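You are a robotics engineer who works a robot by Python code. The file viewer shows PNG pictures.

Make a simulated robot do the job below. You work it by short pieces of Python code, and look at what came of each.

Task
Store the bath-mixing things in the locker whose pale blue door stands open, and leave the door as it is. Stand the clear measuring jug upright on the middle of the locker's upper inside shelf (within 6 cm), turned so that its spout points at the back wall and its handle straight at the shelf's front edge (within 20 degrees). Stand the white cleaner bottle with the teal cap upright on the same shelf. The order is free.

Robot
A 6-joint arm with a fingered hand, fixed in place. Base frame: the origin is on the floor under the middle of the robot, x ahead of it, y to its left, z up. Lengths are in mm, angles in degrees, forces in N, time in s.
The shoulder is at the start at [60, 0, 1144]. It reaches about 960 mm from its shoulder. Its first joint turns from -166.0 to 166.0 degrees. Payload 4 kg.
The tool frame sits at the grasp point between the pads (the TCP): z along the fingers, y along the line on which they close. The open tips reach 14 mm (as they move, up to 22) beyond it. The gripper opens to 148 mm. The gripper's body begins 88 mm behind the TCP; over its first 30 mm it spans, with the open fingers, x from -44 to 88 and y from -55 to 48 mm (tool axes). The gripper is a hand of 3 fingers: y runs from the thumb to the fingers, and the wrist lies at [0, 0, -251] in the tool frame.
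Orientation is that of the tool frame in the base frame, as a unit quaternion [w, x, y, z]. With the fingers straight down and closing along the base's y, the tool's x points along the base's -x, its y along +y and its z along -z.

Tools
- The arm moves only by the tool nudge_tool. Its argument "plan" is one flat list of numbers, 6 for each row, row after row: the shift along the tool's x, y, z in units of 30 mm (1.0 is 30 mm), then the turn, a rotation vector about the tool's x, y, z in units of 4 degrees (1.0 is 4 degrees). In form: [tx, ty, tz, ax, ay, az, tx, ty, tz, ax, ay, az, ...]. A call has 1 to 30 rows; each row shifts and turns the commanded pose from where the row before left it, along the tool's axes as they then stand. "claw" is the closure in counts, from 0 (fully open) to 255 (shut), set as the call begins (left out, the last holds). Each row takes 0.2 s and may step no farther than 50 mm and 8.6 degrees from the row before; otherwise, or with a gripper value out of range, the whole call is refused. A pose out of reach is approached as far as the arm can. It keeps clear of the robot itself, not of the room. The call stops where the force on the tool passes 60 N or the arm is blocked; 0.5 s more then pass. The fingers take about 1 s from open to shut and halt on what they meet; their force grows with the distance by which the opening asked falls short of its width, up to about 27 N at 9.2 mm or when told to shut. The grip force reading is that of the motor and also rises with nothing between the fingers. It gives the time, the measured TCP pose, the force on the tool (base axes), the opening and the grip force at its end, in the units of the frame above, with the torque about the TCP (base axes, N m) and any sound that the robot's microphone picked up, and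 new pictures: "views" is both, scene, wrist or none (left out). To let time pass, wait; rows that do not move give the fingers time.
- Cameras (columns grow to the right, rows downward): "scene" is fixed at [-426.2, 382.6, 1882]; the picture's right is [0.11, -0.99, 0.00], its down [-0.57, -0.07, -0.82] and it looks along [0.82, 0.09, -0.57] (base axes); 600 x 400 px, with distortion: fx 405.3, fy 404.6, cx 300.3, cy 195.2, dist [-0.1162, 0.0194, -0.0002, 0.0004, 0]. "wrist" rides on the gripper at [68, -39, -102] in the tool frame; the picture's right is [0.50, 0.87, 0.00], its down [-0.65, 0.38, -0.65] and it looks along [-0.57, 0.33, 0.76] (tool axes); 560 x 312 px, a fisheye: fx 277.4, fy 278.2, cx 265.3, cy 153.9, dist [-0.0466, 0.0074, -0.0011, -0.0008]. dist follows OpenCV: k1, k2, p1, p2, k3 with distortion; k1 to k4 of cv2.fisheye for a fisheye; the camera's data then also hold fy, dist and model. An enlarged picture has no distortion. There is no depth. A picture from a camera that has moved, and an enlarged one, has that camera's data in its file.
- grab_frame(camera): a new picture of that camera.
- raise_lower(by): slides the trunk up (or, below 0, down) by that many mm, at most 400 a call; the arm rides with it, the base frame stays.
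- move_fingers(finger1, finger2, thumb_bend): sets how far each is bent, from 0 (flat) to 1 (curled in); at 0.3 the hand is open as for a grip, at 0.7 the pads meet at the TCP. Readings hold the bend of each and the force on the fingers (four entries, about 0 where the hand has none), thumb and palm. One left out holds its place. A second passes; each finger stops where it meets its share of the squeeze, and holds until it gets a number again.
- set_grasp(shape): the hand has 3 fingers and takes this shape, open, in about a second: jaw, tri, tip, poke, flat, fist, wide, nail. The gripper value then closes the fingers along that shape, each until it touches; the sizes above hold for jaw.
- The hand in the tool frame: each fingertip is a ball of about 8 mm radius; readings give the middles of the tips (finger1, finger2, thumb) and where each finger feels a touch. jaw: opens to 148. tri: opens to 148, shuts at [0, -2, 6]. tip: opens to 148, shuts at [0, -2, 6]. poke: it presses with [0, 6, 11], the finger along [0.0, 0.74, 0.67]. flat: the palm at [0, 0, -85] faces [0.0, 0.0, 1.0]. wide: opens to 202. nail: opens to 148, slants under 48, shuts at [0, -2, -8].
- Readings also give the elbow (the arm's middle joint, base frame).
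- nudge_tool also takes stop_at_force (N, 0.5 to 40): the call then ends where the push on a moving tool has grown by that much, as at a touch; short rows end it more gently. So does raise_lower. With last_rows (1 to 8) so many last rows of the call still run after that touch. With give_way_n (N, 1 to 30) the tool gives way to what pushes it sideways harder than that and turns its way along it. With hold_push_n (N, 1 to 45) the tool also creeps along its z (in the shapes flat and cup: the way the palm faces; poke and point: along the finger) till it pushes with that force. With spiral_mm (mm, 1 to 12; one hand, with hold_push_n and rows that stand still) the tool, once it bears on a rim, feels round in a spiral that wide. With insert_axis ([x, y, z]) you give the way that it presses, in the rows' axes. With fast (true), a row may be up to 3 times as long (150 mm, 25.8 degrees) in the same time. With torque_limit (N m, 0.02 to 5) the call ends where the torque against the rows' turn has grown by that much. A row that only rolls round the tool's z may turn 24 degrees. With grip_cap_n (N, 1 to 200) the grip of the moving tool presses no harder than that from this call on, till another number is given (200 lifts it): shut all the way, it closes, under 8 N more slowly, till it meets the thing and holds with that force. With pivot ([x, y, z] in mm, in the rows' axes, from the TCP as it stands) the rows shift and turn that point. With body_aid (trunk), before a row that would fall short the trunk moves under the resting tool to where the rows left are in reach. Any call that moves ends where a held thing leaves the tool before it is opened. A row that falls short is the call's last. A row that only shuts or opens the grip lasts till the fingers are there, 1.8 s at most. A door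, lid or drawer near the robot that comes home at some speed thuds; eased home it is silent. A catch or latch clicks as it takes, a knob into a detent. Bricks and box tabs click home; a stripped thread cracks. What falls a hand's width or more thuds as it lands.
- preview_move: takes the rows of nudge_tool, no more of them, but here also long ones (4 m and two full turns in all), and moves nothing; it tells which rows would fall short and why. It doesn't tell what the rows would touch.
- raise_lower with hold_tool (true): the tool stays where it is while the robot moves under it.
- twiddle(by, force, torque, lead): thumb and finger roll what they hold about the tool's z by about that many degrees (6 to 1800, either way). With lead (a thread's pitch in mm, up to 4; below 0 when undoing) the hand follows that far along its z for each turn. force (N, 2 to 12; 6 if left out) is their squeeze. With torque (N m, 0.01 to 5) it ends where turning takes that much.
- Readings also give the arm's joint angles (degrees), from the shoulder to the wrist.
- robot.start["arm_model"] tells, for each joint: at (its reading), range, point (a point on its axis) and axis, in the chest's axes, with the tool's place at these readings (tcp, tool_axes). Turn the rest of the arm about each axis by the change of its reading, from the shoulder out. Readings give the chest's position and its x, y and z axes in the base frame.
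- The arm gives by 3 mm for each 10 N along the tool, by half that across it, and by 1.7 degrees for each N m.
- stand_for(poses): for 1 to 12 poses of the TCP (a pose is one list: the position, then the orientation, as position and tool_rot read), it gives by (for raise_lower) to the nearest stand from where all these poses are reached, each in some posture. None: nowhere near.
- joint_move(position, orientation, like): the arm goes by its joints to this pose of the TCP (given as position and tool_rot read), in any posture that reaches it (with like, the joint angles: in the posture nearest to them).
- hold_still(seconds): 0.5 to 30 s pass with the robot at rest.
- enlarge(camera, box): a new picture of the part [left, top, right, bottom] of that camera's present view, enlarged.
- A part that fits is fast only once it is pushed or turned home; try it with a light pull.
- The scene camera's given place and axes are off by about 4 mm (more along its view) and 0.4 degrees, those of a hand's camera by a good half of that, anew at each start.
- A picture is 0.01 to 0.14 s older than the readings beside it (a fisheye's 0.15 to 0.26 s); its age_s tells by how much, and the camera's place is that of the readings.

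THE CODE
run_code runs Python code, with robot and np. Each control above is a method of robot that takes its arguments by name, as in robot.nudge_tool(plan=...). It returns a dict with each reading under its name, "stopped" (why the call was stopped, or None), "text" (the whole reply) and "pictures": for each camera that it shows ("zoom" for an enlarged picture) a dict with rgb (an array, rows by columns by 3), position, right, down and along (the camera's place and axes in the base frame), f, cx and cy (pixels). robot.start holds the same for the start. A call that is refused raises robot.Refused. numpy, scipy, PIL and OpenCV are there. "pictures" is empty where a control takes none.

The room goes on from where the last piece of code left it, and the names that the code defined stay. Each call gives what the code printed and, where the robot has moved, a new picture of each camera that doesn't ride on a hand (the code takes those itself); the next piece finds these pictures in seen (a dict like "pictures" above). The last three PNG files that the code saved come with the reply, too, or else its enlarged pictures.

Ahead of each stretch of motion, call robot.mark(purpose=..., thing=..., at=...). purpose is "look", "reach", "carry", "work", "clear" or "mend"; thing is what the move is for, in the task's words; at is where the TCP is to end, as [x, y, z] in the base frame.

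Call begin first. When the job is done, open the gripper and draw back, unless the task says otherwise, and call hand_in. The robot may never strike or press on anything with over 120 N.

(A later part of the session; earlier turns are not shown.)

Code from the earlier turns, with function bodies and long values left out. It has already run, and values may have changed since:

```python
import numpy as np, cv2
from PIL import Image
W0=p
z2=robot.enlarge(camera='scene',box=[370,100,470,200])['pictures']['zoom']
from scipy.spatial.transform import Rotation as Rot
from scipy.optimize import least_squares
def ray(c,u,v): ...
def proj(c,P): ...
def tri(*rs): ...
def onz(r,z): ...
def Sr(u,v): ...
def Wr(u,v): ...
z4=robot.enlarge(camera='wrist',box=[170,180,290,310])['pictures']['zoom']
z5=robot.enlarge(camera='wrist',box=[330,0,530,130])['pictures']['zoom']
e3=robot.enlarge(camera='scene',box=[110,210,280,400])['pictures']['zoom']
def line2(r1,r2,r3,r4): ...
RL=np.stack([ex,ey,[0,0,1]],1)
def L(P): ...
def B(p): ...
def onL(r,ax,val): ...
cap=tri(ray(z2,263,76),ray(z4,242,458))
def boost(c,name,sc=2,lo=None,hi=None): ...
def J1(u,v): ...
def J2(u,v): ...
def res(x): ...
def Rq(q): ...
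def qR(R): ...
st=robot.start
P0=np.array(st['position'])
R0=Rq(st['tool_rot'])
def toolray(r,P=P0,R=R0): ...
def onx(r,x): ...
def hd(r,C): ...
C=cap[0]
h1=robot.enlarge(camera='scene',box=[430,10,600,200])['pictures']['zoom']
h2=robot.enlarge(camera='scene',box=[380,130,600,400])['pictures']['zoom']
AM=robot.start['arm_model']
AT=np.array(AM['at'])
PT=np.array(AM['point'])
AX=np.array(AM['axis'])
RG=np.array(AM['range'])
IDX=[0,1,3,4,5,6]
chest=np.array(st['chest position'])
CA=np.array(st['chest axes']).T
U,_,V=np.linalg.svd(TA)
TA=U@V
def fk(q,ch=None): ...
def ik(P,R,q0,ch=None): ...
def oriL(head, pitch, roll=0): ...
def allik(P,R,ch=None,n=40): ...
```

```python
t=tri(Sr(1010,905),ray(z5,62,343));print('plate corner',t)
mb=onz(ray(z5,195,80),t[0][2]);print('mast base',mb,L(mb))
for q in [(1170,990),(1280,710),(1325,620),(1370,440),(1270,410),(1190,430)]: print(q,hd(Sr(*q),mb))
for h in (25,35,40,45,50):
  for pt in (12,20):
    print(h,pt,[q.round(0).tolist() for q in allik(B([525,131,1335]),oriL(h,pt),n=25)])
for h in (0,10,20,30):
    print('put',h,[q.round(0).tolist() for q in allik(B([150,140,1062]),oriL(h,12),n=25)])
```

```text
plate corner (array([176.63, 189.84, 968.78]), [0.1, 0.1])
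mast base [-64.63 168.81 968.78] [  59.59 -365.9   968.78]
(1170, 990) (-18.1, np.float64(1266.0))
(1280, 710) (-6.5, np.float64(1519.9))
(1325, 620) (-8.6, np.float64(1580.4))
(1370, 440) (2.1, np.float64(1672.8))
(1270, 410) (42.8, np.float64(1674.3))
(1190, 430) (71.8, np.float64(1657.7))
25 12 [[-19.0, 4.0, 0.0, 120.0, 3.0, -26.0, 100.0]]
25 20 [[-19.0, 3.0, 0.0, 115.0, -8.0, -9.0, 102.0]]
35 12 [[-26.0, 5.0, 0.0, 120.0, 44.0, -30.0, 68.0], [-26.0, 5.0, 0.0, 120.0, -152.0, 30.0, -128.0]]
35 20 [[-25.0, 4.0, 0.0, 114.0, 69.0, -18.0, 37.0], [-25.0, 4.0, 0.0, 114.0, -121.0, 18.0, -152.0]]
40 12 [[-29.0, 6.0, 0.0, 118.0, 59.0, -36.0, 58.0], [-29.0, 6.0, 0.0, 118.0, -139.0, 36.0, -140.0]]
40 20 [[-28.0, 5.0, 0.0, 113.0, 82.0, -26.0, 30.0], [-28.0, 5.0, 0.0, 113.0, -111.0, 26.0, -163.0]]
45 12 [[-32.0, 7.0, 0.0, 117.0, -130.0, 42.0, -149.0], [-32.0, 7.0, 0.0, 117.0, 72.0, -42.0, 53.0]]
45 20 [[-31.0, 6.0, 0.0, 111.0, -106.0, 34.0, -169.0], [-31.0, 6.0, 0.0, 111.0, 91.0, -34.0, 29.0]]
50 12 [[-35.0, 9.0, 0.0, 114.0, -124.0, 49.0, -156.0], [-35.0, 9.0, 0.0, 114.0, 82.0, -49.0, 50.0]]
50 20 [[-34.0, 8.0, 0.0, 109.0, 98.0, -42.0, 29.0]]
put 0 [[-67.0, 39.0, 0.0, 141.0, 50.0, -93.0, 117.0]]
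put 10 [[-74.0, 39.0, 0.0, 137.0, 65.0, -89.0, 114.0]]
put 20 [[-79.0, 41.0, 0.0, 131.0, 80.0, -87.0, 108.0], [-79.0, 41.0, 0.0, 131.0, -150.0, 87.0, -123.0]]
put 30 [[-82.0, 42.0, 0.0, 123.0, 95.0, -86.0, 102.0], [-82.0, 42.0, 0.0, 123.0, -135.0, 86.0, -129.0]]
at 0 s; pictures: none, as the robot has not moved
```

```python
from scipy.spatial.transform import Slerp
from scipy.interpolate import CubicSpline, PchipInterpolator
BOX=dict(lw=([-252,0,0],[-229,460,1511]),rw=([229,0,0],[252,460,1511]),top=([-256,-3,1489],[256,460,1511]),back=([-252,440,0],[252,460,1511]),shelf=([-229,26,977],[229,445,997]),table=([256,0,0],[660,450,1270]),bluebox=([250,265,1265],[390,420,1400]))
def finger(r,az):
    # base, middle joint, distal joint, tip in the tool frame, for a tip at radius r
    pts=np.array([[33,-95],[66,-46],[79,-15],[82,6.]]); b=pts[0]; d=pts-b
    Lt=np.interp(r,[8,33,82,109],[104,109,112.3,112.5]); a1=np.arcsin((r-33)/Lt); a0=np.arctan2(d[3,0],d[3,1]); a=a1-a0
    c,s_=np.cos(a),np.sin(a); d2=np.stack([c*d[:,0]+s_*d[:,1],-s_*d[:,0]+c*d[:,1]],1)*Lt/112.3
    bul=np.interp(r,[8,33,82,109],[12,5,0,0]); d2[1,0]+=bul; d2[2,0]+=bul*.7
    p_=d2+b; out=[]
    for i in range(3):
        for t in np.linspace(0,1,4,endpoint=False): out.append((p_[i]*(1-t)+p_[i+1]*t,10))
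    out.append((p_[3],8))
    return [(np.array([q[0]*np.cos(np.radians(az)),q[0]*np.sin(np.radians(az)),q[1]]),rr) for q,rr in out]
def handsph(rf,rt):
    S=[(p_,r,'f1') for p_,r in finger(rf,30)]+[(p_,r,'f2') for p_,r in finger(rf,150)]+[(p_,r,'th') for p_,r in finger(rt,-90)]
    for a in range(0,360,30): S.append((np.array([34*np.cos(np.radians(a)),34*np.sin(np.radians(a)),-105]),18,'palm'))
    S+=[(np.array([0,0,-103.]),18,'palm'),(np.array([0,0,-140.]),45,'flange'),(np.array([0,0,-190.]),45,'flange'),(np.array([70,-40,-112.]),24,'cam')]
    return S
def armsph(q,ch=None):
    P,R,Ts=fk(q,ch); tr=lambda k,p_:Ts[k][0]@p_+Ts[k][1]
    W=tr(3,PT[5]); a5=Ts[3][0]@AX[5]; E=tr(2,PT[3]); J4=tr(2,PT[4]); Sh=tr(0,PT[1]); H=W-45*a5
    S=[(W,55,'wrist'),(H,55,'house'),(E,70,'elbow')]
    for t in np.linspace(0,1,5): S+=[(J4*(1-t)+H*t,58,'fore'),(Sh*(1-t)+E*t,70,'upper')]
    return S
def dists(S,extra={},boxes=None):
    C=np.array([L(s_[0]) for s_ in S]); r=np.array([s_[1] for s_ in S]); out={}
    for k,(lo,hi) in (boxes or BOX).items():
        d=np.linalg.norm(np.maximum(0,np.maximum(np.array(lo)-C,C-np.array(hi))),axis=1)-r; i=d.argmin(); out[k]=(d[i],S[i][2])
    a=np.array([-245,-5]);b=np.array([-385,-500]); t=np.clip((C[:,:2]-a)@(b-a)/((b-a)@(b-a)),0,1)
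    d=np.linalg.norm(C[:,:2]-a-t[:,None]*(b-a),axis=1)-r-15; i=d.argmin(); out['door']=(d[i],S[i][2])
    for k,(x,y,rr,z0,z1) in dict(mast=(60,-366,35,960,1750),**extra).items():
        dr=np.hypot(C[:,0]-x,C[:,1]-y)-rr; dz=np.maximum(0,np.maximum(z0-C[:,2],C[:,2]-z1))
        d=np.where(dz>0,np.hypot(np.maximum(dr,0),dz),dr)-r; i=d.argmin(); out[k]=(d[i],S[i][2])
    return out
def check(path,q0,rf=82,rt=82,extra={},held=[],ch=None,show=4):
    q=np.array(q0,float);best={};qs=[]
    HS=handsph(rf,rt)+held
    for n,(P,R) in enumerate(path):
        q,e=ik(P,R,q,ch);qs.append(q)
        if e>1: print('ik fail',n,e)
        S=[(P+R@p_,r,nm) for p_,r,nm in HS]+armsph(q,ch)
        for k,(d,nm) in dists(S,extra).items():
            if k not in best or d<best[k][0]: best[k]=(round(float(d)),nm,n)
    qs=np.array(qs)
    print({k:v for k,v in best.items() if v[0]<150}); print('q min',qs.min(0).round(0),'max',qs.max(0).round(0),'maxstep',np.abs(np.diff(np.vstack([q0,qs]),axis=0)).max(0).round(0))
    return qs
def rows(path,P,R):
    out=[]
    for P1,R1 in path:
        out+=list(R.T@(P1-P)/30)+list(np.degrees(Rot.from_matrix(R.T@R1).as_rotvec())/4); P,R=P1,R1
    return [float(v) for v in out]
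def resample(dense,mm=40,deg=7.5,ease=(2,3)):
    Ps=np.array([d[0] for d in dense]);Rs=Rot.from_matrix([d[1] for d in dense])
    c=np.r_[0,np.cumsum(np.maximum(np.linalg.norm(np.diff(Ps,axis=0),axis=1)/mm,np.degrees((Rs[:-1].inv()*Rs[1:]).magnitude())/deg)+1e-9)]
    n=1
    while True:
        w=np.array([min(1,(i+1)/(ease[0]+1),(n-i)/(ease[1]+1)) for i in range(n)])
        if w.sum()>=c[-1]: break
        n+=1
    s_=np.minimum(np.cumsum(w)/w.sum()*c[-1],c[-1]); sl=Slerp(c,Rs)
    return [(np.array([np.interp(u,c,Ps[:,k]) for k in range(3)]),sl(u).as_matrix()) for u in s_]
def spl(way,n=200):
    # way: rows of locker x,y,z, heading, pitch
    way=np.array(way,float); t=np.r_[0,np.cumsum(np.linalg.norm(np.diff(way[:,:3],axis=0),axis=1)+3*np.abs(np.diff(way[:,3]))+1e-6)]
    f=PchipInterpolator(t,way); return [(B(v[:3]),oriL(v[3],v[4])) for v in f(np.linspace(0,t[-1],n))]
BOT=L([616,200,0])[:2]; print(BOT)
Rg=oriL(38,12); Pg=B([BOT[0],BOT[1],1270+67])-Rg@np.array([0,-12,6.])
Ppre=Pg-Rg[:,2]*95+np.array([0,0,8]); print(L(Pg),L(Ppre))
q0=np.array(st['joint angles']); qpre,e=ik(Ppre,Rg,[-29,6,0,118,-139,36,-140]); print(qpre,e)
dense=[]
ts=np.linspace(0,1,120); raw=[fk(q0+(qpre-q0)*t)[:2] for t in ts]
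off=P0-raw[0][0]
dense=[(p_+off*(1-t),R_) for (p_,R_),t in zip(raw,ts)]; dense[0]=(P0,R0)
path=resample(dense,45,8.2,(1,2)); print(len(path))
ex=dict(bottle=(BOT[0],BOT[1],30,1265,1440))
qs=check(path,q0,extra=ex)
for (p_,R_) in path[::3]: print(L(p_),RL.T@R_[:,2])
```

```text
[521.75 134.73]
[ 527.59  122.72 1338.25] [ 470.38   49.49 1366.  ]
[ -33.88  -10.1     0.    129.07 -127.85   34.78 -150.41] 1.1159271698493852e-13
25
{'rw': (82, 'fore', 18), 'top': (78, 'fore', 18), 'table': (17, 'f2', 24), 'mast': (104, 'elbow', 15), 'bottle': (21, 'th', 20)}
q min [ -34.  -10.    0.   66. -128.   35. -150.] max [ -23.   -2.    0.  129.  -74.  159. -140.] maxstep [1. 0. 0. 3. 3. 6. 1.]
[ 389.5  -142.08 1458.46] [ 0.06 -0.03 -1.  ]
[ 468.51 -168.41 1444.47] [ 0.38 -0.2  -0.9 ]
[ 533.1  -175.72 1455.47] [ 0.66 -0.27 -0.7 ]
[ 577.06 -157.93 1476.45] [ 0.86 -0.22 -0.46]
[ 596.47 -117.33 1492.21] [ 0.97 -0.05 -0.24]
[ 590.17  -62.81 1490.57] [ 0.98  0.18 -0.1 ]
[ 559.93   -7.38 1464.44] [ 0.9   0.44 -0.05]
[ 510.52   34.88 1412.68] [ 0.74  0.67 -0.11]
[ 470.38   49.49 1366.  ] [ 0.6   0.77 -0.21]
at 0 s; pictures: none, as the robot has not moved
```

```python
print('pillar floor',L(onz(Sr(1100,665),0)),L(onz(Sr(1235,565),0)),L(onz(Sr(1500,720),0)),'wrist',L(onz(Wr(305,193),0)),L(onz(Wr(130,225),0)))
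BOX['pillar']=([660,-20,0],[1200,500,2500])
for al in (0.4,0.6,0.8):
    dense=[]
    for (p_,R_),t in zip(raw,ts):
        sL=L(P0)+(L(Ppre)-L(P0))*np.array([t**0.8,t**1.5,t**1.6])
        dense.append(((p_+off*(1-t))*(1-al)+al*B(sL),R_))
    dense[0]=(P0,R0)
    path=resample(dense,45,8.2,(1,2)); print(al,len(path))
    qs=check(path,q0,rf=62,rt=62,extra=ex)
    if al==0.6: path1=path
for (p_,R_) in path1[::3]: print(L(p_),RL.T@R_[:,2])
print(robot.preview_move(plan=rows(path1,P0,R0))['text'])
```

```text
pillar floor [1553.25  432.56    0.  ] [2229.71  419.91    0.  ] [2199.09 -385.47    0.  ] wrist [1318.41  397.39    0.  ] [2180.88  231.11    0.  ]
0.4 25
{'rw': (35, 'wrist', 12), 'top': (31, 'wrist', 12), 'table': (32, 'f2', 24), 'pillar': (100, 'th', 13), 'mast': (105, 'upper', 8), 'bottle': (36, 'th', 20)}
q min [ -42.  -10.    0.   65. -128.   35. -150.] max [ -24.   -2.    0.  129.  -75.  161. -141.] maxstep [2. 1. 0. 4. 5. 7. 1.]
0.6 25
{'rw': (13, 'wrist', 11), 'top': (9, 'wrist', 11), 'table': (32, 'f2', 24), 'pillar': (121, 'f1', 19), 'mast': (103, 'elbow', 11), 'bottle': (45, 'th', 20)}
q min [ -48.  -10.    0.   65. -128.   35. -150.] max [ -25.   -1.    0.  129.  -76.  162. -141.] maxstep [3. 1. 0. 4. 7. 9. 2.]
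0.8 25
{'rw': (-3, 'wrist', 11), 'top': (-6, 'wrist', 11), 'table': (32, 'f2', 24), 'pillar': (138, 'f1', 20), 'mast': (99, 'elbow', 11), 'bottle': (49, 'f1', 24)}
q min [ -53.  -10.    0.   64. -128.   35. -150.] max [ -25.    1.    0.  130.  -77.  163. -142.] maxstep [ 4.  1.  0.  4.  9. 10.  3.]
[ 383.96 -138.44 1461.69] [ 0.06 -0.03 -1.  ]
[ 426.18 -141.86 1452.93] [ 0.38 -0.2  -0.9 ]
[ 460.3  -133.86 1452.02] [ 0.66 -0.27 -0.7 ]
[ 485.17 -113.52 1453.69] [ 0.86 -0.22 -0.46]
[ 499.58  -82.36 1452.18] [ 0.97 -0.05 -0.24]
[ 503.26  -44.26 1442.8 ] [ 0.98  0.18 -0.1 ]
[ 497.02   -4.63 1422.82] [ 0.9   0.44 -0.05]
[ 482.84   30.78 1391.88] [ 0.74  0.67 -0.11]
[ 470.38   49.49 1366.  ] [ 0.6   0.77 -0.21]
every row is in reach
fingertips at the last pose, as now bent (base frame): [[546.0, 138.0, 1435.0], [517.0, 134.0, 1296.0], [516.0, 258.0, 1366.0]]
at 0 s; pictures: scene
```

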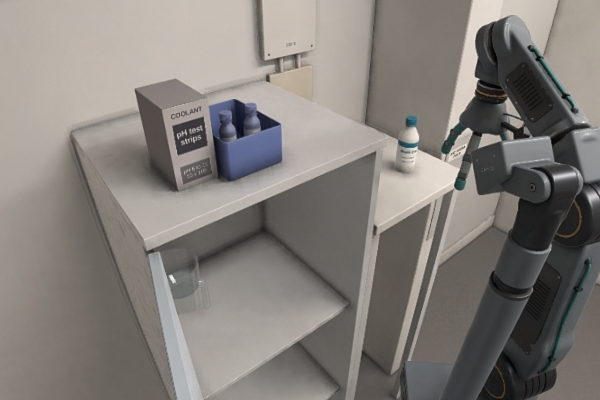

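```python
BOX['pillar']=([660,380,0],[2200,500,2500])
al=0.15;dense=[]
for (p_,R_),t in zip(raw,ts):
    sL=L(P0)+(L(Ppre)-L(P0))*np.array([t**0.8,t**1.5,t**1.6])
    dense.append(((p_+off*(1-t))*(1-al)+al*B(sL),R_))
dense[0]=(P0,R0)
path=resample(dense,45,8.2,(1,2)); qs=check(path,q0,rf=62,rt=62,extra=ex)
pv=robot.preview_move(plan=rows(path,P0,R0)); print(pv['text'])
def rep(r):
    global cur,Pm,Rm,qm,chest
    cur=r;Pm=np.array(r['position']);Rm=Rq(r['tool_rot']);qm=np.array(r['joint angles']);chest=np.array(r['chest position'])
    z=RL.T@Rm[:,2]
    print(r['text']); print('L',L(Pm),'head',np.degrees(np.arctan2(z[0],z[1])).round(1),'pitch',np.degrees(-np.arcsin(z[2])).round(1),'roll',np.degrees(np.arcsin(Rm[2,1])).round(1))
def savew(r,name):
    c=r['pictures']['wrist']; Image.fromarray(c['rgb']).resize((1120,624),Image.LANCZOS).save(name); return c
assert 'every row is in reach' in pv['text']
robot.mark(purpose='reach',thing='white cleaner bottle',at=Pg.round(0).tolist())
r=robot.nudge_tool(plan=rows(path,P0,R0),claw=70); rep(r)
Pc,Rc=path[-1]; print('err',Pm-Pc)
W1=savew(robot.grab_frame(camera='wrist'),'w1.png')
```

```text
{'rw': (69, 'wrist', 13), 'top': (65, 'wrist', 14), 'table': (32, 'f2', 24), 'mast': (105, 'elbow', 11), 'bottle': (25, 'th', 20)}
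q min [ -35.  -10.    0.   66. -128.   35. -150.] max [ -24.   -2.    0.  129.  -74.  159. -140.] maxstep [1. 0. 0. 3. 4. 6. 1.]
every row is in reach
fingertips at the last pose, as now bent (base frame): [[546.0, 137.0, 1435.0], [517.0, 134.0, 1296.0], [515.0, 258.0, 1365.0]]
t: 6.4
position: [520.1, 177.2, 1366.3]
tool_rot: [-0.04, 0.775, 0.05, 0.629]
force: [0.1, -0.4, -1.1]
wrist_torque: [0.01, 0.0, 0.01]
finger_gap: 101.9
grasp_force: 0.1
shape: jaw
bend: [0.41, 0.41, 0.43]
finger forces: [0.1, 0.0, 0.1, 0.0, 0.1, 0.0]
fingertips: [[52.9, 31.4, 6.2], [-52.9, 30.8, 5.7], [0.2, -62.0, 5.4]]
joint angles: [-33.7, -9.9, 0.0, 128.8, -127.9, 34.6, -150.3]
elbow: [31.2, -16.7, 1536.8]
joints allow a turn about the tool's z of: [320.0, -20.0]
trunk travel left (down, up): [-575.0, 15.0]
chest position: [0.9, -0.0, 1143.1]
chest axes: [[1.0, 0.0, 0.0002], [0.0, 1.0, -0.0006], [-0.0002, 0.0006, 1.0]]
L [ 469.57   51.1  1366.3 ] head 38.0 pitch 11.9 roll 0.1
err [0.55 1.71 0.3 ]
at 6 s; pictures: scene, w1.png
```

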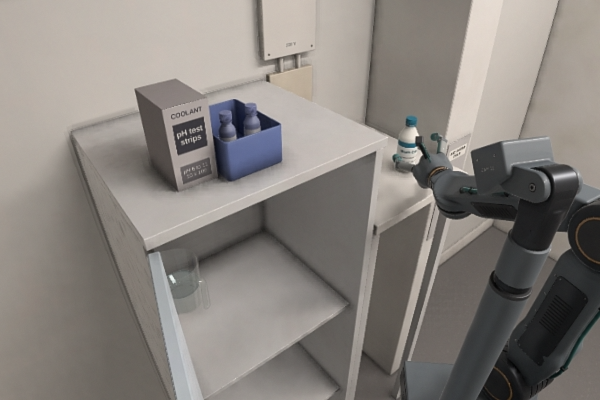

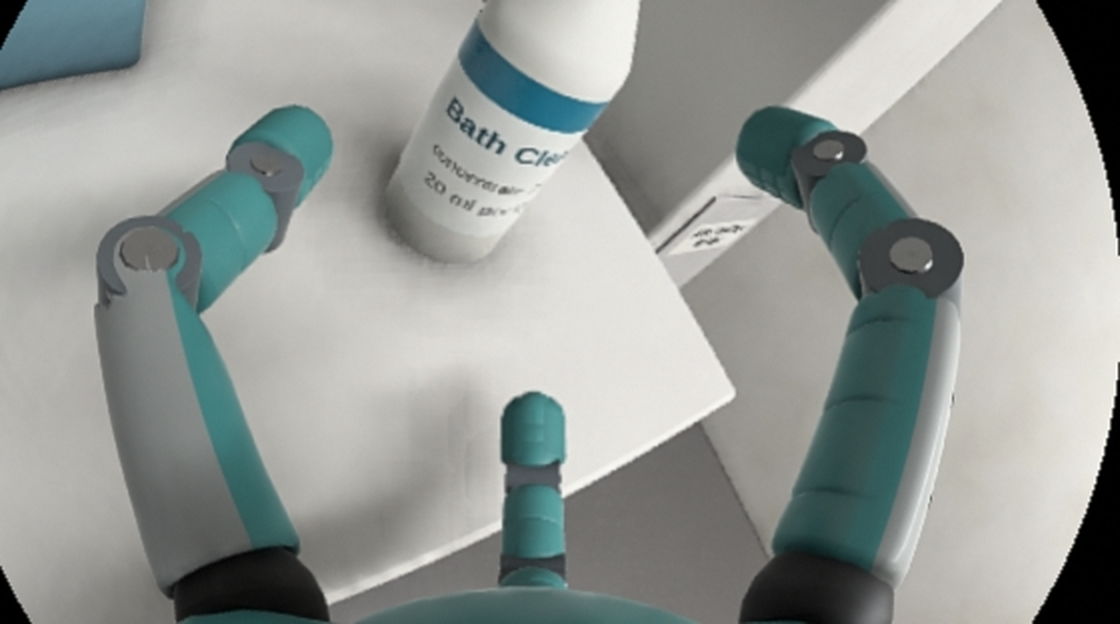

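```python
def Wx(c): return lambda u,v: ray(c,(u+.5)/2-.5,(v+.5)/2-.5)
w1=Wx(W1)
t=tri(Wr(250,328),w1(735,394));print('table corner',L(t[0]),t)
t=tri(Wr(628,467),w1(140,64));print('blue box corner',L(t[0]),t)
# silhouette rays of the bottle, from three views
sil=[(w1(457,57),1),(w1(400,160),1),(w1(608,100),-1),(w1(500,243),-1),(ray(z4,193,310),-1),(ray(z4,334,310),1),(ray(z4,232,100),-1),(ray(z4,351,100),1)]
def sd(r,C): o,d=r; n=np.array([-d[1],d[0]]);n/=np.linalg.norm(n); return (o[:2]-C)@n
g=least_squares(lambda x:[sd(r,x[:2])-s_*x[2] for r,s_ in sil],[616,200,28]);print(g.x,g.fun,L([*g.x[:2],0]))
Cb=g.x[:2]
def hitcyl(r,C,R):
    o,d=r;a=d[:2]@d[:2];b=2*d[:2]@(o[:2]-C);c=(o[:2]-C)@(o[:2]-C)-R*R;t=(-b-np.sqrt(b*b-4*a*c))/2/a;return o+t*d
for n,q in (('base',(440,259)),('band low',(520,120)),('band top',(535,88)),('label low',(440,222))): print(n,hitcyl(w1(*q),Cb,g.x[2]-(2 if n=='base' else 0)))
for n,q in (('base',(294,64)),('band low',(270,223)),('band top',(266,259))): print(n,hitcyl(ray(z4,*q),Cb,g.x[2]-(2 if n=='base' else 0)))
print('shoulder',hd(w1(632,65),Cb),hd(w1(479,15),Cb))
for n,q,x in (('dist',(262,163),10),('mid',(149,247),11)): print(n,onx(toolray(w1(*q),Pm,Rm),x))
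zz=robot.enlarge(camera='wrist',box=[160,0,340,150])['pictures']['zoom']
```

```text
table corner [ 650.87   -3.6  1272.99] (array([ 610.59,   10.85, 1272.99]), [4.5, 4.5])
blue box corner [ 389.34  329.07 1227.04] (array([ 658.44,  431.29, 1227.04]), [1.5, 1.5])
[604.69 198.07  27.17] [-1.12 -0.01  1.11 -0.31 -0.11  0.41 -0.66  0.76] [515.07 125.4    0.  ]
base [ 580.7   190.44 1289.75]
band low [ 577.77  194.36 1366.04]
band top [ 577.59  196.15 1378.59]
label low [ 577.52  198.36 1310.89]
base [ 581.53  188.2  1278.39]
band low [ 579.99  186.74 1360.84]
band top [ 579.84  187.08 1376.09]
shoulder (-24.9, np.float64(1394.0)) (26.7, np.float64(1379.7))
dist [ 10.   -62.15 -17.4 ]
mid [ 11.   -68.16 -49.51]
at 6 s; pictures: 023_zoom.png
```

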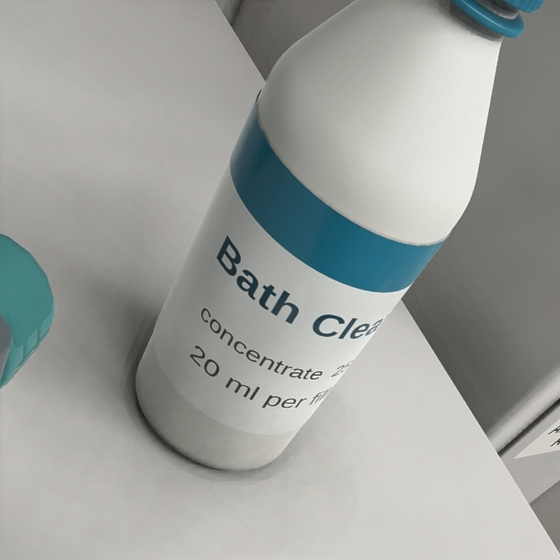

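```python
obs={'top':[(zz,[(258,120),(272,155),(300,190),(340,222),(390,243),(430,245)]),(z4,[(200,277),(230,262),(266,258),(300,263),(330,285)]),(z2,[(212,163),(232,171),(255,175),(280,171)])],
'low':[(zz,[(231,175),(243,207),(270,240),(310,270),(355,288),(395,292)]),(z4,[(207,240),(235,226),(270,223),(305,229),(332,247)]),(z2,[(210,180),(230,190),(255,194),(278,190)])],
'base':[(zz,[(138,405),(155,437),(190,461),(230,471),(262,466)]),(z4,[(245,76),(270,66),(294,64),(320,69),(342,84)]),(z2,[(200,279),(215,288),(235,291),(258,287)])]}
sil=[(ray(zz,231,168),1),(ray(zz,155,325),1),(ray(zz,445,238),-1),(ray(zz,300,428),-1),(ray(z4,197,280),-1),(ray(z4,336,285),1),(ray(z4,228,118),-1),(ray(z4,350,115),1)]
def rs(x):
    C=x[:2];R=x[2];out=[2*(sd(r,C)-s_*R) for r,s_ in sil]
    for k,z,dr in (('top',x[3],0),('low',x[4],0),('base',x[5],1.5)):
        for c,pts in obs[k]:
            for q in pts: out.append((0.15 if c is z2 else 0.5)*(np.linalg.norm(onz(ray(c,*q),z)[:2]-C)-R+dr))
    return np.array(out)
g=least_squares(rs,[610,199,28,1375,1360,1275]);print(g.x,g.fun);Cb=g.x[:2];print(L([*Cb,0]))
for q in [(262,88),(285,55),(325,17),(466,200),(480,165),(500,50)]: print(q,hd(ray(zz,*q),Cb))
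for z in (1265,1270,1275,1280): print(z,L(onz(Wr(250,328),z)),L(onz(w1(735,394),z)),L(onz(w1(340,600),z)),L(onz(Wr(752,224),z)),L(onz(w1(590,140),z)),L(onz(Wr(400,508),z)))
```

```text
[ 605.53  197.86   27.23 1377.33 1362.59 1280.1 ] [-2.76 -0.21  0.58  0.86 -0.59  1.81 -0.81  2.6  -1.07 -1.61 -1.61 -1.51 -1.72 -0.95  0.6   1.1   1.83  2.2   0.75  1.12  0.79  0.66  0.14 -0.87
 -1.54 -1.94 -2.16 -2.13 -0.83  0.95  1.5   1.8   2.02  1.19  0.83  0.77  0.66  0.26 -1.29 -2.05 -2.79 -2.29 -0.66  0.78  0.74  1.12  1.52  1.35
  0.48  0.56  0.28 -0.04]
[515.81 125.85   0.  ]
(262, 88) (26.9, np.float64(1382.3))
(285, 55) (25.3, np.float64(1390.8))
(325, 17) (21.2, np.float64(1401.3))
(466, 200) (-25.5, np.float64(1389.4))
(480, 165) (-23.3, np.float64(1397.1))
(500, 50) (-12.7, np.float64(1416.2))
1265 [ 653.04   -1.97 1265.  ] [ 670.34   -2.55 1265.  ] [ 420.44   -2.04 1265.  ] [ 258.96    5.21 1265.  ] [ 682.59  198.02 1265.  ] [ 651.64  295.12 1265.  ]
1270 [ 648.07   -5.49 1270.  ] [ 662.85   -2.32 1270.  ] [ 419.53   -1.83 1270.  ] [ 260.54    1.56 1270.  ] [ 674.79  192.97 1270.  ] [ 646.7   286.66 1270.  ]
1275 [ 643.11   -9.02 1275.  ] [ 655.37   -2.09 1275.  ] [ 418.62   -1.61 1275.  ] [ 262.13   -2.08 1275.  ] [ 666.98  187.93 1275.  ] [ 641.75  278.19 1275.  ]
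1280 [ 638.14  -12.54 1280.  ] [ 647.89   -1.86 1280.  ] [ 417.7   -1.4 1280. ] [ 263.71   -5.72 1280.  ] [ 659.18  182.88 1280.  ] [ 636.81  269.73 1280.  ]
at 6 s; pictures: none, as the robot has not moved
```

```python
def rs2(x):
    C=x[:2];R=27.6;out=[2*(sd(r,C)-s_*R) for r,s_ in sil[:4]]
    for k,z,dr in (('top',x[2],0),('low',x[3],0),('base',x[4],1.5)):
        for q in obs[k][0][1]: out.append(0.5*(np.linalg.norm(onz(ray(zz,*q),z)[:2]-C)-R+dr))
    return np.array(out)
g2=least_squares(rs2,[610,199,1375,1360,1275]);print(g2.x,g2.fun)
Cb=g2.x[:2]; BOT=L([*Cb,0])[:2]
Rg=oriL(38,14); Pg=np.array([Cb[0],Cb[1],1342.])-Rg@np.array([0,-11,3.])
print(L(Pg),Rg.T@(Pg-Pm))
BOX['table']=([256,0,0],[660,450,1277])
a=L(Pm);b=L(Pg)
mid=b-(RL.T@Rg[:,2])*50+np.array([0,0,3])
path=resample(spl([[*a,38,12],[*mid,38,13.5],[*b,38,14]]),22,4,(1,2)); print(len(path))
qs=check(path,qm,rf=59,rt=59,extra=dict(bottle=(BOT[0],BOT[1],27.6,1265,1440)))
```

```text
[ 611.65  197.47 1376.31 1361.82 1279.64] [-1.37  1.28 -0.22  0.07 -0.34 -0.16  0.21  0.36 -0.26 -0.37 -0.    0.13  0.19  0.05 -0.38 -0.04  0.16  0.36 -0.14 -0.35  0.02]
[ 527.31  120.81 1342.73] [-0.99  2.58 93.49]
6
{'rw': (60, 'fore', 5), 'top': (65, 'fore', 3), 'table': (4, 'f2', 5), 'bluebox': (129, 'th', 5), 'mast': (105, 'upper', 0), 'bottle': (4, 'f1', 3)}
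q min [ -33.   -9.    0.  118. -137.   29. -150.] max [ -27.    3.    0.  128. -128.   34. -140.] maxstep [2. 3. 0. 3. 3. 2. 3.]
at 6 s; pictures: none, as the robot has not moved
```

```python
Pg=np.array([Cb[0],Cb[1],1344.5])-Rg@np.array([0,-13,3.]); b=L(Pg)
mid=b-(RL.T@Rg[:,2])*50+np.array([0,0,3])
path=resample(spl([[*a,38,12],[*mid,38,13.5],[*b,38,14]]),22,4,(1,2))
robot.mark(purpose='reach',thing='white cleaner bottle',at=Pg.round(0).tolist())
r=robot.nudge_tool(plan=rows(path,Pc,Rc),claw=79); rep(r)
Pc,Rc=path[-1]; print('err',Pm-Pc)
W2=savew(robot.grab_frame(camera='wrist'),'w2.png')
zs=robot.enlarge(camera='scene',box=[370,100,470,200])['pictures']['zoom']; boost(zs,'zs.png',2,10,220)
```

```text
t: 8.1
position: [611.8, 184.0, 1344.1]
tool_rot: [-0.04, 0.787, 0.051, 0.614]
force: [0.2, -0.4, -0.5]
wrist_torque: [0.0, 0.0, 0.03]
finger_gap: 103.4
grasp_force: 0.1
shape: jaw
bend: [0.42, 0.42, 0.42]
finger forces: [0.1, 0.0, 0.1, 0.0, 0.0, 0.0]
fingertips: [[51.3, 30.1, 6.7], [-50.9, 28.8, 5.7], [0.2, -59.0, 6.2]]
joint angles: [-26.2, 3.1, 0.0, 117.8, -136.9, 28.0, -139.9]
elbow: [113.1, 26.7, 1535.5]
joints allow a turn about the tool's z of: [310.0, -30.0]
trunk travel left (down, up): [-575.0, 15.0]
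chest position: [1.3, 0.2, 1143.1]
chest axes: [[1.0, 0.0, -0.0001], [0.0, 1.0, -0.0007], [0.0001, 0.0007, 1.0]]
L [ 530.01  120.4  1344.1 ] head 37.9 pitch 14.1 roll -0.0
err [ 1.38 -0.21 -1.13]
at 8 s; pictures: scene, w2.png, zs.png
```

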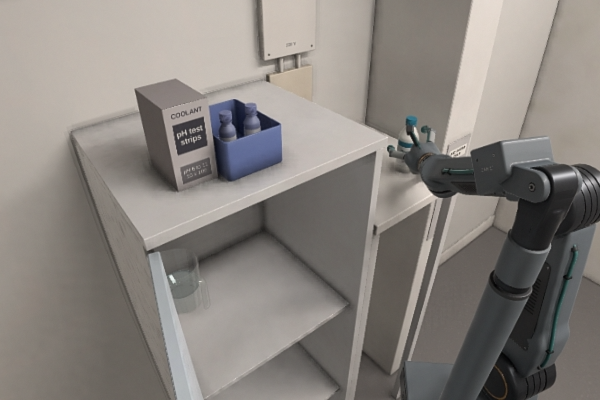

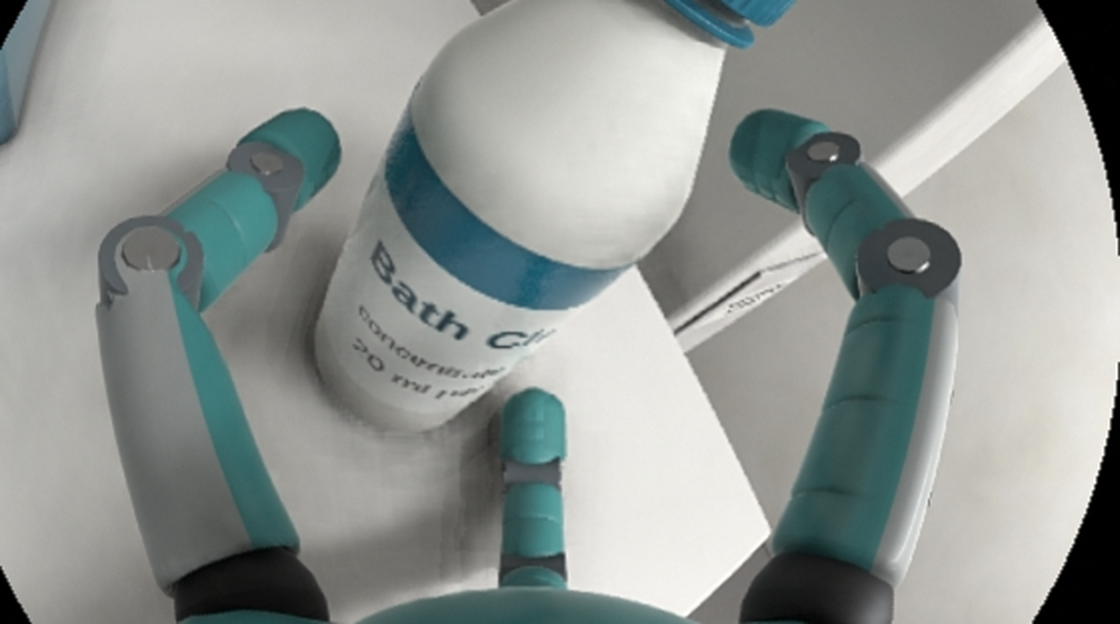

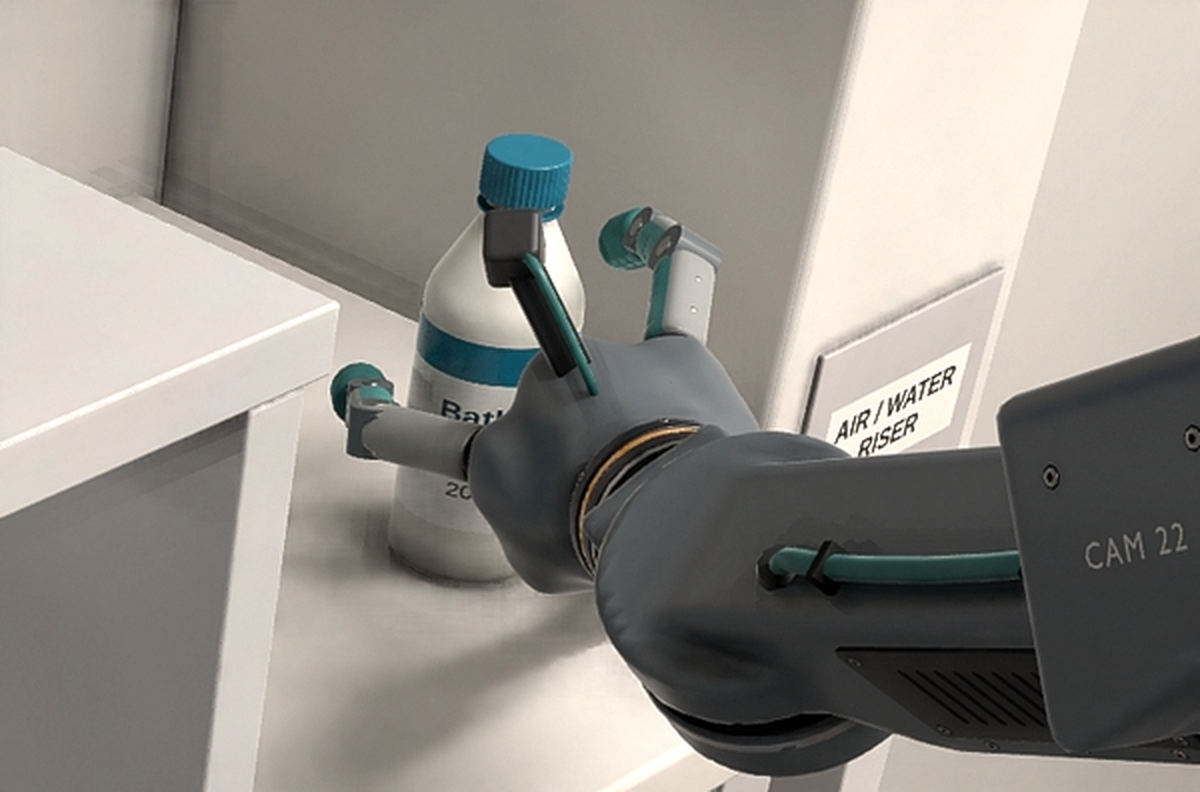

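```python
w2=Wx(W2)
o2={'top':[(412,115),(425,160),(470,210),(520,247),(580,266),(620,266)],'low':[(385,180),(402,218),(450,268),(510,303),(555,311)],'base':[(316,362),(335,398),(375,423),(415,431)]}
sil2=[(w2(383,172),1),(w2(322,305),1),(w2(625,268),-1),(w2(470,405),-1)]
def rs3(x):
    C=x[:2];R=x[2];out=[2*(sd(r,C)-s_*R) for r,s_ in sil[:4]+sil2]
    for k,z,dr in (('top',x[3],0),('low',x[4],0),('base',x[5],1.5)):
        for q in obs[k][0][1]: out.append(0.5*(np.linalg.norm(onz(ray(zz,*q),z)[:2]-C)-R+dr))
        for q in o2[k]: out.append(0.5*(np.linalg.norm(onz(w2(*q),z)[:2]-C)-R+dr))
    return np.array(out)
g3=least_squares(rs3,[610,199,27.6,1375,1360,1275]);print(g3.x,g3.fun)
print('in tool',Rm.T@(np.array([*g3.x[:2],Pm[2]])-Pm))
print('corner',tri(w1(735,394),w2(771,531)))
```

```text
[ 617.5   197.52   28.5  1373.63 1358.72 1274.04] [-1.97  0.75 -0.71 -0.41 -1.18  2.05  1.09 -0.01 -0.53 -0.38  0.02  0.21 -0.34 -0.32  0.38  0.55  0.18  0.33  0.   -0.01 -0.16 -0.03  0.06 -0.04
 -0.4   0.03  0.61  0.28 -0.12  0.16  0.29  0.03  0.29 -0.16 -0.32  0.11  0.71  0.31 -0.47 -0.05]
in tool [  1.8  -12.67   7.18]
corner (array([ 619.02,    4.48, 1270.65]), [0.3, 0.3])
at 8 s; pictures: none, as the robot has not moved
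```

```python
Cb=g3.x[:2]; ZT=1273.
P1=Pc+np.array([1.5,0,-4.])
robot.mark(purpose='reach',thing='white cleaner bottle',at=P1.round(0).tolist())
r=robot.nudge_tool(plan=rows([(P1,Rc),(P1,Rc)],Pc,Rc),claw=255,grip_cap_n=18); rep(r); Pc=P1
W3=savew(robot.grab_frame(camera='wrist'),'w3.png')
zs=robot.enlarge(camera='scene',box=[370,100,470,200])['pictures']['zoom']; boost(zs,'zs.png',2,10,220)
```

```text
t: 9.0
position: [613.4, 186.0, 1340.0]
tool_rot: [-0.039, 0.787, 0.051, 0.614]
force: [0.8, -0.4, 0.5]
wrist_torque: [-0.02, 0.01, 0.02]
finger_gap: 82.1
grasp_force: 0.1
shape: jaw
bend: [0.49, 0.49, 0.46]
finger forces: [0.0, 0.0, 0.0, 0.0, 0.1, 0.0]
fingertips: [[40.4, 23.1, 5.4], [-40.0, 22.9, 5.7], [0.7, -52.5, 5.9]]
joint angles: [-26.3, 3.5, 0.0, 118.0, -138.1, 28.6, -138.9]
elbow: [114.6, 25.2, 1533.1]
joints allow a turn about the tool's z of: [310.0, -30.0]
trunk travel left (down, up): [-575.0, 15.0]
chest position: [1.3, 0.2, 1143.1]
chest axes: [[1.0, 0.0, 0.0], [0.0, 1.0, -0.0007], [0.0, 0.0007, 1.0]]
L [ 529.74  122.95 1340.  ] head 38.0 pitch 14.1 roll 0.1
at 9 s; pictures: scene, w3.png, zs.png
```

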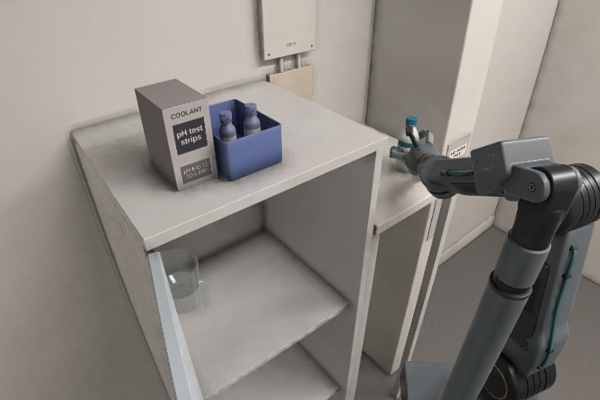

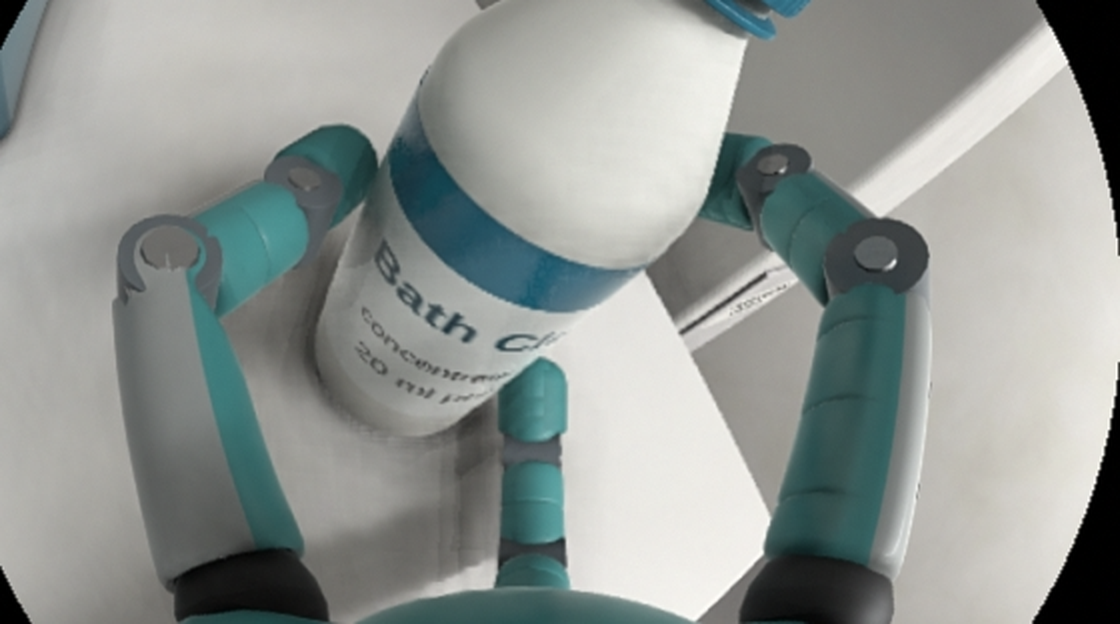

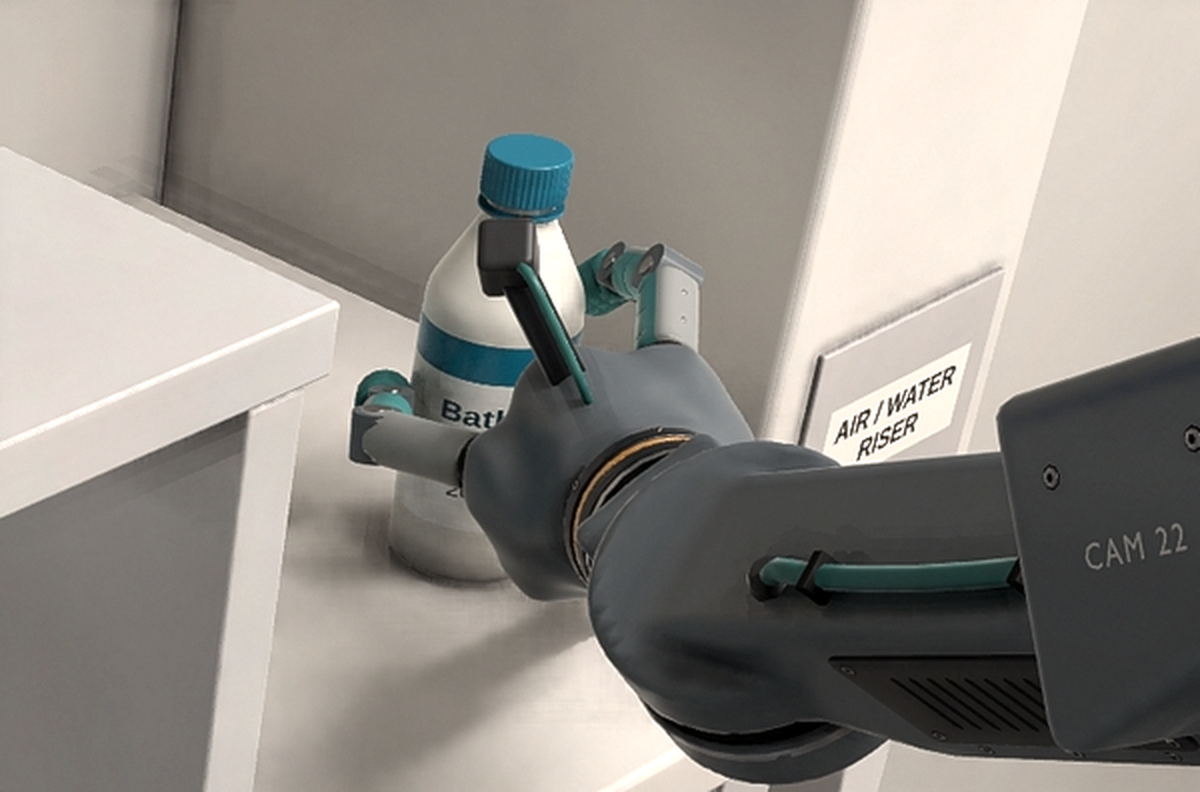

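```python
r=robot.hold_still(seconds=0.5); rep(r)
W3=savew(robot.grab_frame(camera='wrist'),'w3.png')
```

```text
t: 9.8
position: [613.4, 185.8, 1340.2]
tool_rot: [-0.037, 0.786, 0.049, 0.615]
force: [0.9, 0.0, -0.3]
mean force: [0.25, -0.07, 0.45]
wrist_torque: [-0.02, 0.01, 0.0]
finger_gap: 71.8
grasp_force: 0.3
shape: jaw
bend: [0.55, 0.52, 0.48]
finger forces: [0.5, 0.1, 0.0, 0.0, 0.2, 0.0]
fingertips: [[30.2, 17.9, 6.1], [-35.6, 20.9, 5.6], [0.4, -48.8, 5.7]]
touch: [[31.3, 11.4, 3.6], -, -]
joint angles: [-26.3, 3.5, 0.0, 118.0, -138.1, 28.6, -139.0]
elbow: [114.6, 25.2, 1533.1]
trunk travel left (down, up): [-575.0, 15.0]
chest position: [1.3, 0.1, 1143.1]
chest axes: [[1.0, 0.0, 0.0], [0.0, 1.0, -0.0006], [0.0, 0.0006, 1.0]]
L [ 529.88  122.81 1340.2 ] head 38.3 pitch 13.9 roll 0.1
at 10 s; pictures: scene, w3.png
```

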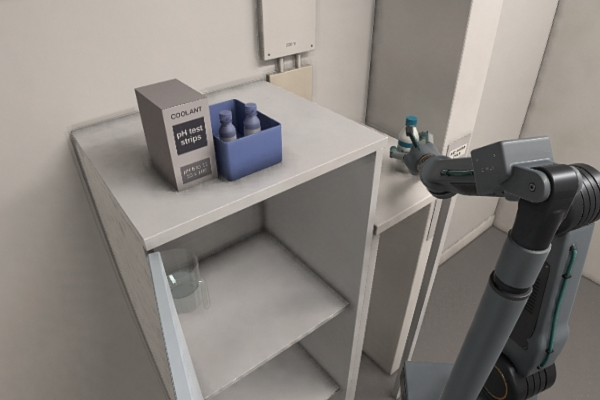

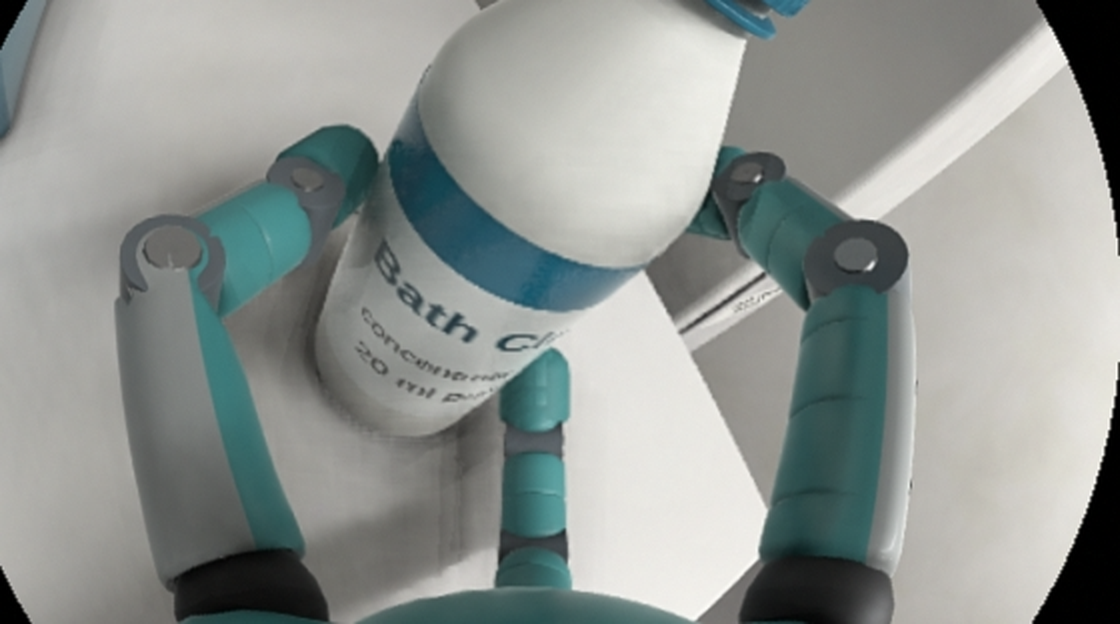

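```python
r=robot.hold_still(seconds=1.0); rep(r)
W3=savew(robot.grab_frame(camera='wrist'),'w3.png')
```

```text
t: 10.8
position: [613.2, 185.7, 1340.3]
tool_rot: [-0.039, 0.787, 0.051, 0.613]
force: [-0.9, -1.3, 1.3]
mean force: [-0.11, -0.55, 0.68]
wrist_torque: [-0.02, 0.11, 0.04]
finger_gap: 61.4
grasp_force: 17.7
shape: jaw
bend: [0.62, 0.61, 0.49]
finger forces: [11.9, 11.4, 0.0, 0.0, 20.8, 0.0]
fingertips: [[18.1, 16.3, 2.5], [-20.4, 17.8, 3.5], [0.1, -46.4, 5.9]]
touch: [[18.0, 10.6, 1.7], [-19.3, 13.5, 5.4], [-0.8, -43.4, 2.6]]
joint angles: [-26.2, 3.5, 0.0, 118.0, -137.8, 28.4, -139.1]
elbow: [114.6, 25.2, 1533.1]
trunk travel left (down, up): [-575.0, 15.0]
chest position: [1.1, 0.1, 1143.1]
chest axes: [[1.0, 0.0, 0.0001], [0.0, 1.0, -0.0006], [-0.0001, 0.0006, 1.0]]
L [ 529.81  122.59 1340.3 ] head 38.0 pitch 14.2 roll 0.1
at 11 s; pictures: scene, w3.png
```

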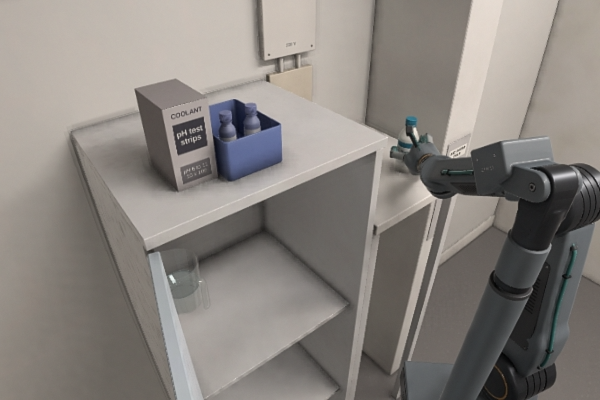

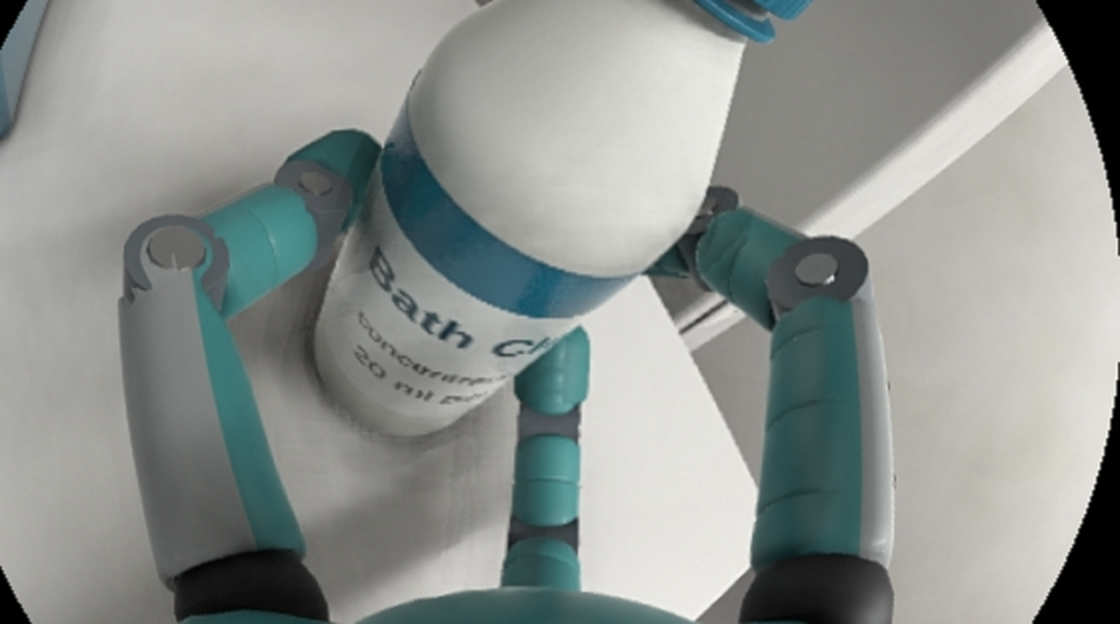

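```python
BOX['table']=([256,0,0],[660,450,1273])
Pgrasp,Rgrasp=Pm.copy(),Rm.copy()
held=[(Rm.T@(np.array([Cb[0],Cb[1],z])-Pm),rr,'bot') for z,rr in ((1300,28),(1325,28),(1350,28),(1375,28),(1400,22),(1420,16))]
_f=finger
def finger(r,az):
    T=np.array([[8,50,-47,22,-12,6],[20,56,-46,30,-14,5],[47,64,-47,52,-16,6],[62,68,-49,62,-17,6],[82,66,-46,79,-15,6],[109,82,-58,101,-31,-12]],float)
    v=[np.interp(r,T[:,0],T[:,k]) for k in range(1,6)]
    p_=np.array([[33,-95],[v[0],v[1]],[v[2],v[3]],[r,v[4]]]);out=[]
    for i in range(3):
        for t in np.linspace(0,1,4,endpoint=False): out.append((p_[i]*(1-t)+p_[i+1]*t,10))
    out.append((p_[3],8))
    return [(np.array([q[0]*np.cos(np.radians(az)),q[0]*np.sin(np.radians(az)),q[1]]),rr) for q,rr in out]
a=L(Pc)
JUG=dict(jug=(-134,316,60,997,1150),handle=(-101,235,12,1025,1148))
cands={
'A':[[*a,38,14],[a[0]-4,a[1]-5,1365,38,14],[430,0,1372,40,14],[335,-72,1365,48,14],[245,-78,1335,50,14],[175,-25,1250,38,14],[150,60,1150,28,14],[158,125,1100,25,14]],
'B':[[*a,38,14],[a[0]-4,a[1]-5,1365,38,14],[430,0,1372,36,14],[335,-72,1375,32,14],[245,-78,1365,12,14],[165,-25,1310,3,14],[140,60,1190,15,14],[155,125,1100,25,14]],
'C':[[*a,38,14],[a[0]-4,a[1]-5,1365,38,14],[430,0,1372,42,17],[335,-72,1355,52,26],[245,-80,1300,56,32],[175,-25,1220,44,28],[150,60,1145,31,18],[158,125,1100,25,14]]}
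for k,wv in cands.items():
    path=resample(spl(wv),38,7,(3,3)); print(k,len(path))
    qs=check(path,qm,rf=24,rt=47,extra=JUG,held=held)
    print(robot.preview_move(plan=rows(path[:30],Pc,Rc))['text'])
```

```text
A 23
{'rw': (28, 'bot', 13), 'top': (63, 'fore', 1), 'shelf': (35, 'bot', 22), 'table': (9, 'bot', 0), 'bluebox': (143, 'th', 0), 'mast': (-2, 'fore', 12)}
q min [-100.  -23.    0.  116. -138.   26. -185.] max [ -26.   33.    0.  137. -106.  112. -128.] maxstep [12.  5.  0.  5.  6. 17.  7.]
would fall short: row 8, 9, 10 (row 8: joint 6 at its end (1 is at the shoulder); short by 35.0 mm and 3.0 degrees; another posture of the arm reaches the last pose; with body_aid the robot looks for a place from which the rows are in reach)
fingertips at the last pose, as now bent (base frame): [[363.0, 436.0, 1118.0], [355.0, 431.0, 1081.0], [340.0, 495.0, 1100.0]]
B 24
{'rw': (38, 'bot', 13), 'top': (62, 'bot', 10), 'shelf': (35, 'bot', 23), 'table': (9, 'bot', 0), 'bluebox': (143, 'th', 0), 'mast': (21, 'fore', 14)}
q min [ -89.  -36.    0.  117. -138.   26. -186.] max [ -26.   34.    0.  147. -102.   81. -128.] maxstep [12.  9.  0.  5.  9. 12. 11.]
would fall short: row 8, 9, 10 (row 8: joint 6 at its end (1 is at the shoulder); short by 21.0 mm and 1.0 degrees; another posture of the arm reaches the last pose; with body_aid the robot looks for a place from which the rows are in reach)
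fingertips at the last pose, as now bent (base frame): [[361.0, 438.0, 1118.0], [353.0, 433.0, 1081.0], [338.0, 497.0, 1100.0]]
C 23
{'rw': (17, 'bot', 14), 'top': (57, 'cam', 7), 'shelf': (35, 'bot', 22), 'table': (9, 'bot', 0), 'bluebox': (143, 'th', 0), 'mast': (18, 'elbow', 17)}
q min [ -95.  -21.    0.  116. -138.   26. -193.] max [ -26.   33.    0.  133.  -88.  102. -128.] maxstep [10.  5.  0.  4. 10. 14.  8.]
would fall short: row 7, 8, 9, 10, 21, 22 (row 7: joint 6 at its end (1 is at the shoulder); short by 35.0 mm and 3.0 degrees; another posture of the arm reaches the last pose; with body_aid the robot looks for a place from which the rows are in reach)
fingertips at the last pose, as now bent (base frame): [[363.0, 436.0, 1118.0], [355.0, 431.0, 1081.0], [340.0, 495.0, 1100.0]]
at 11 s; pictures: scene
```

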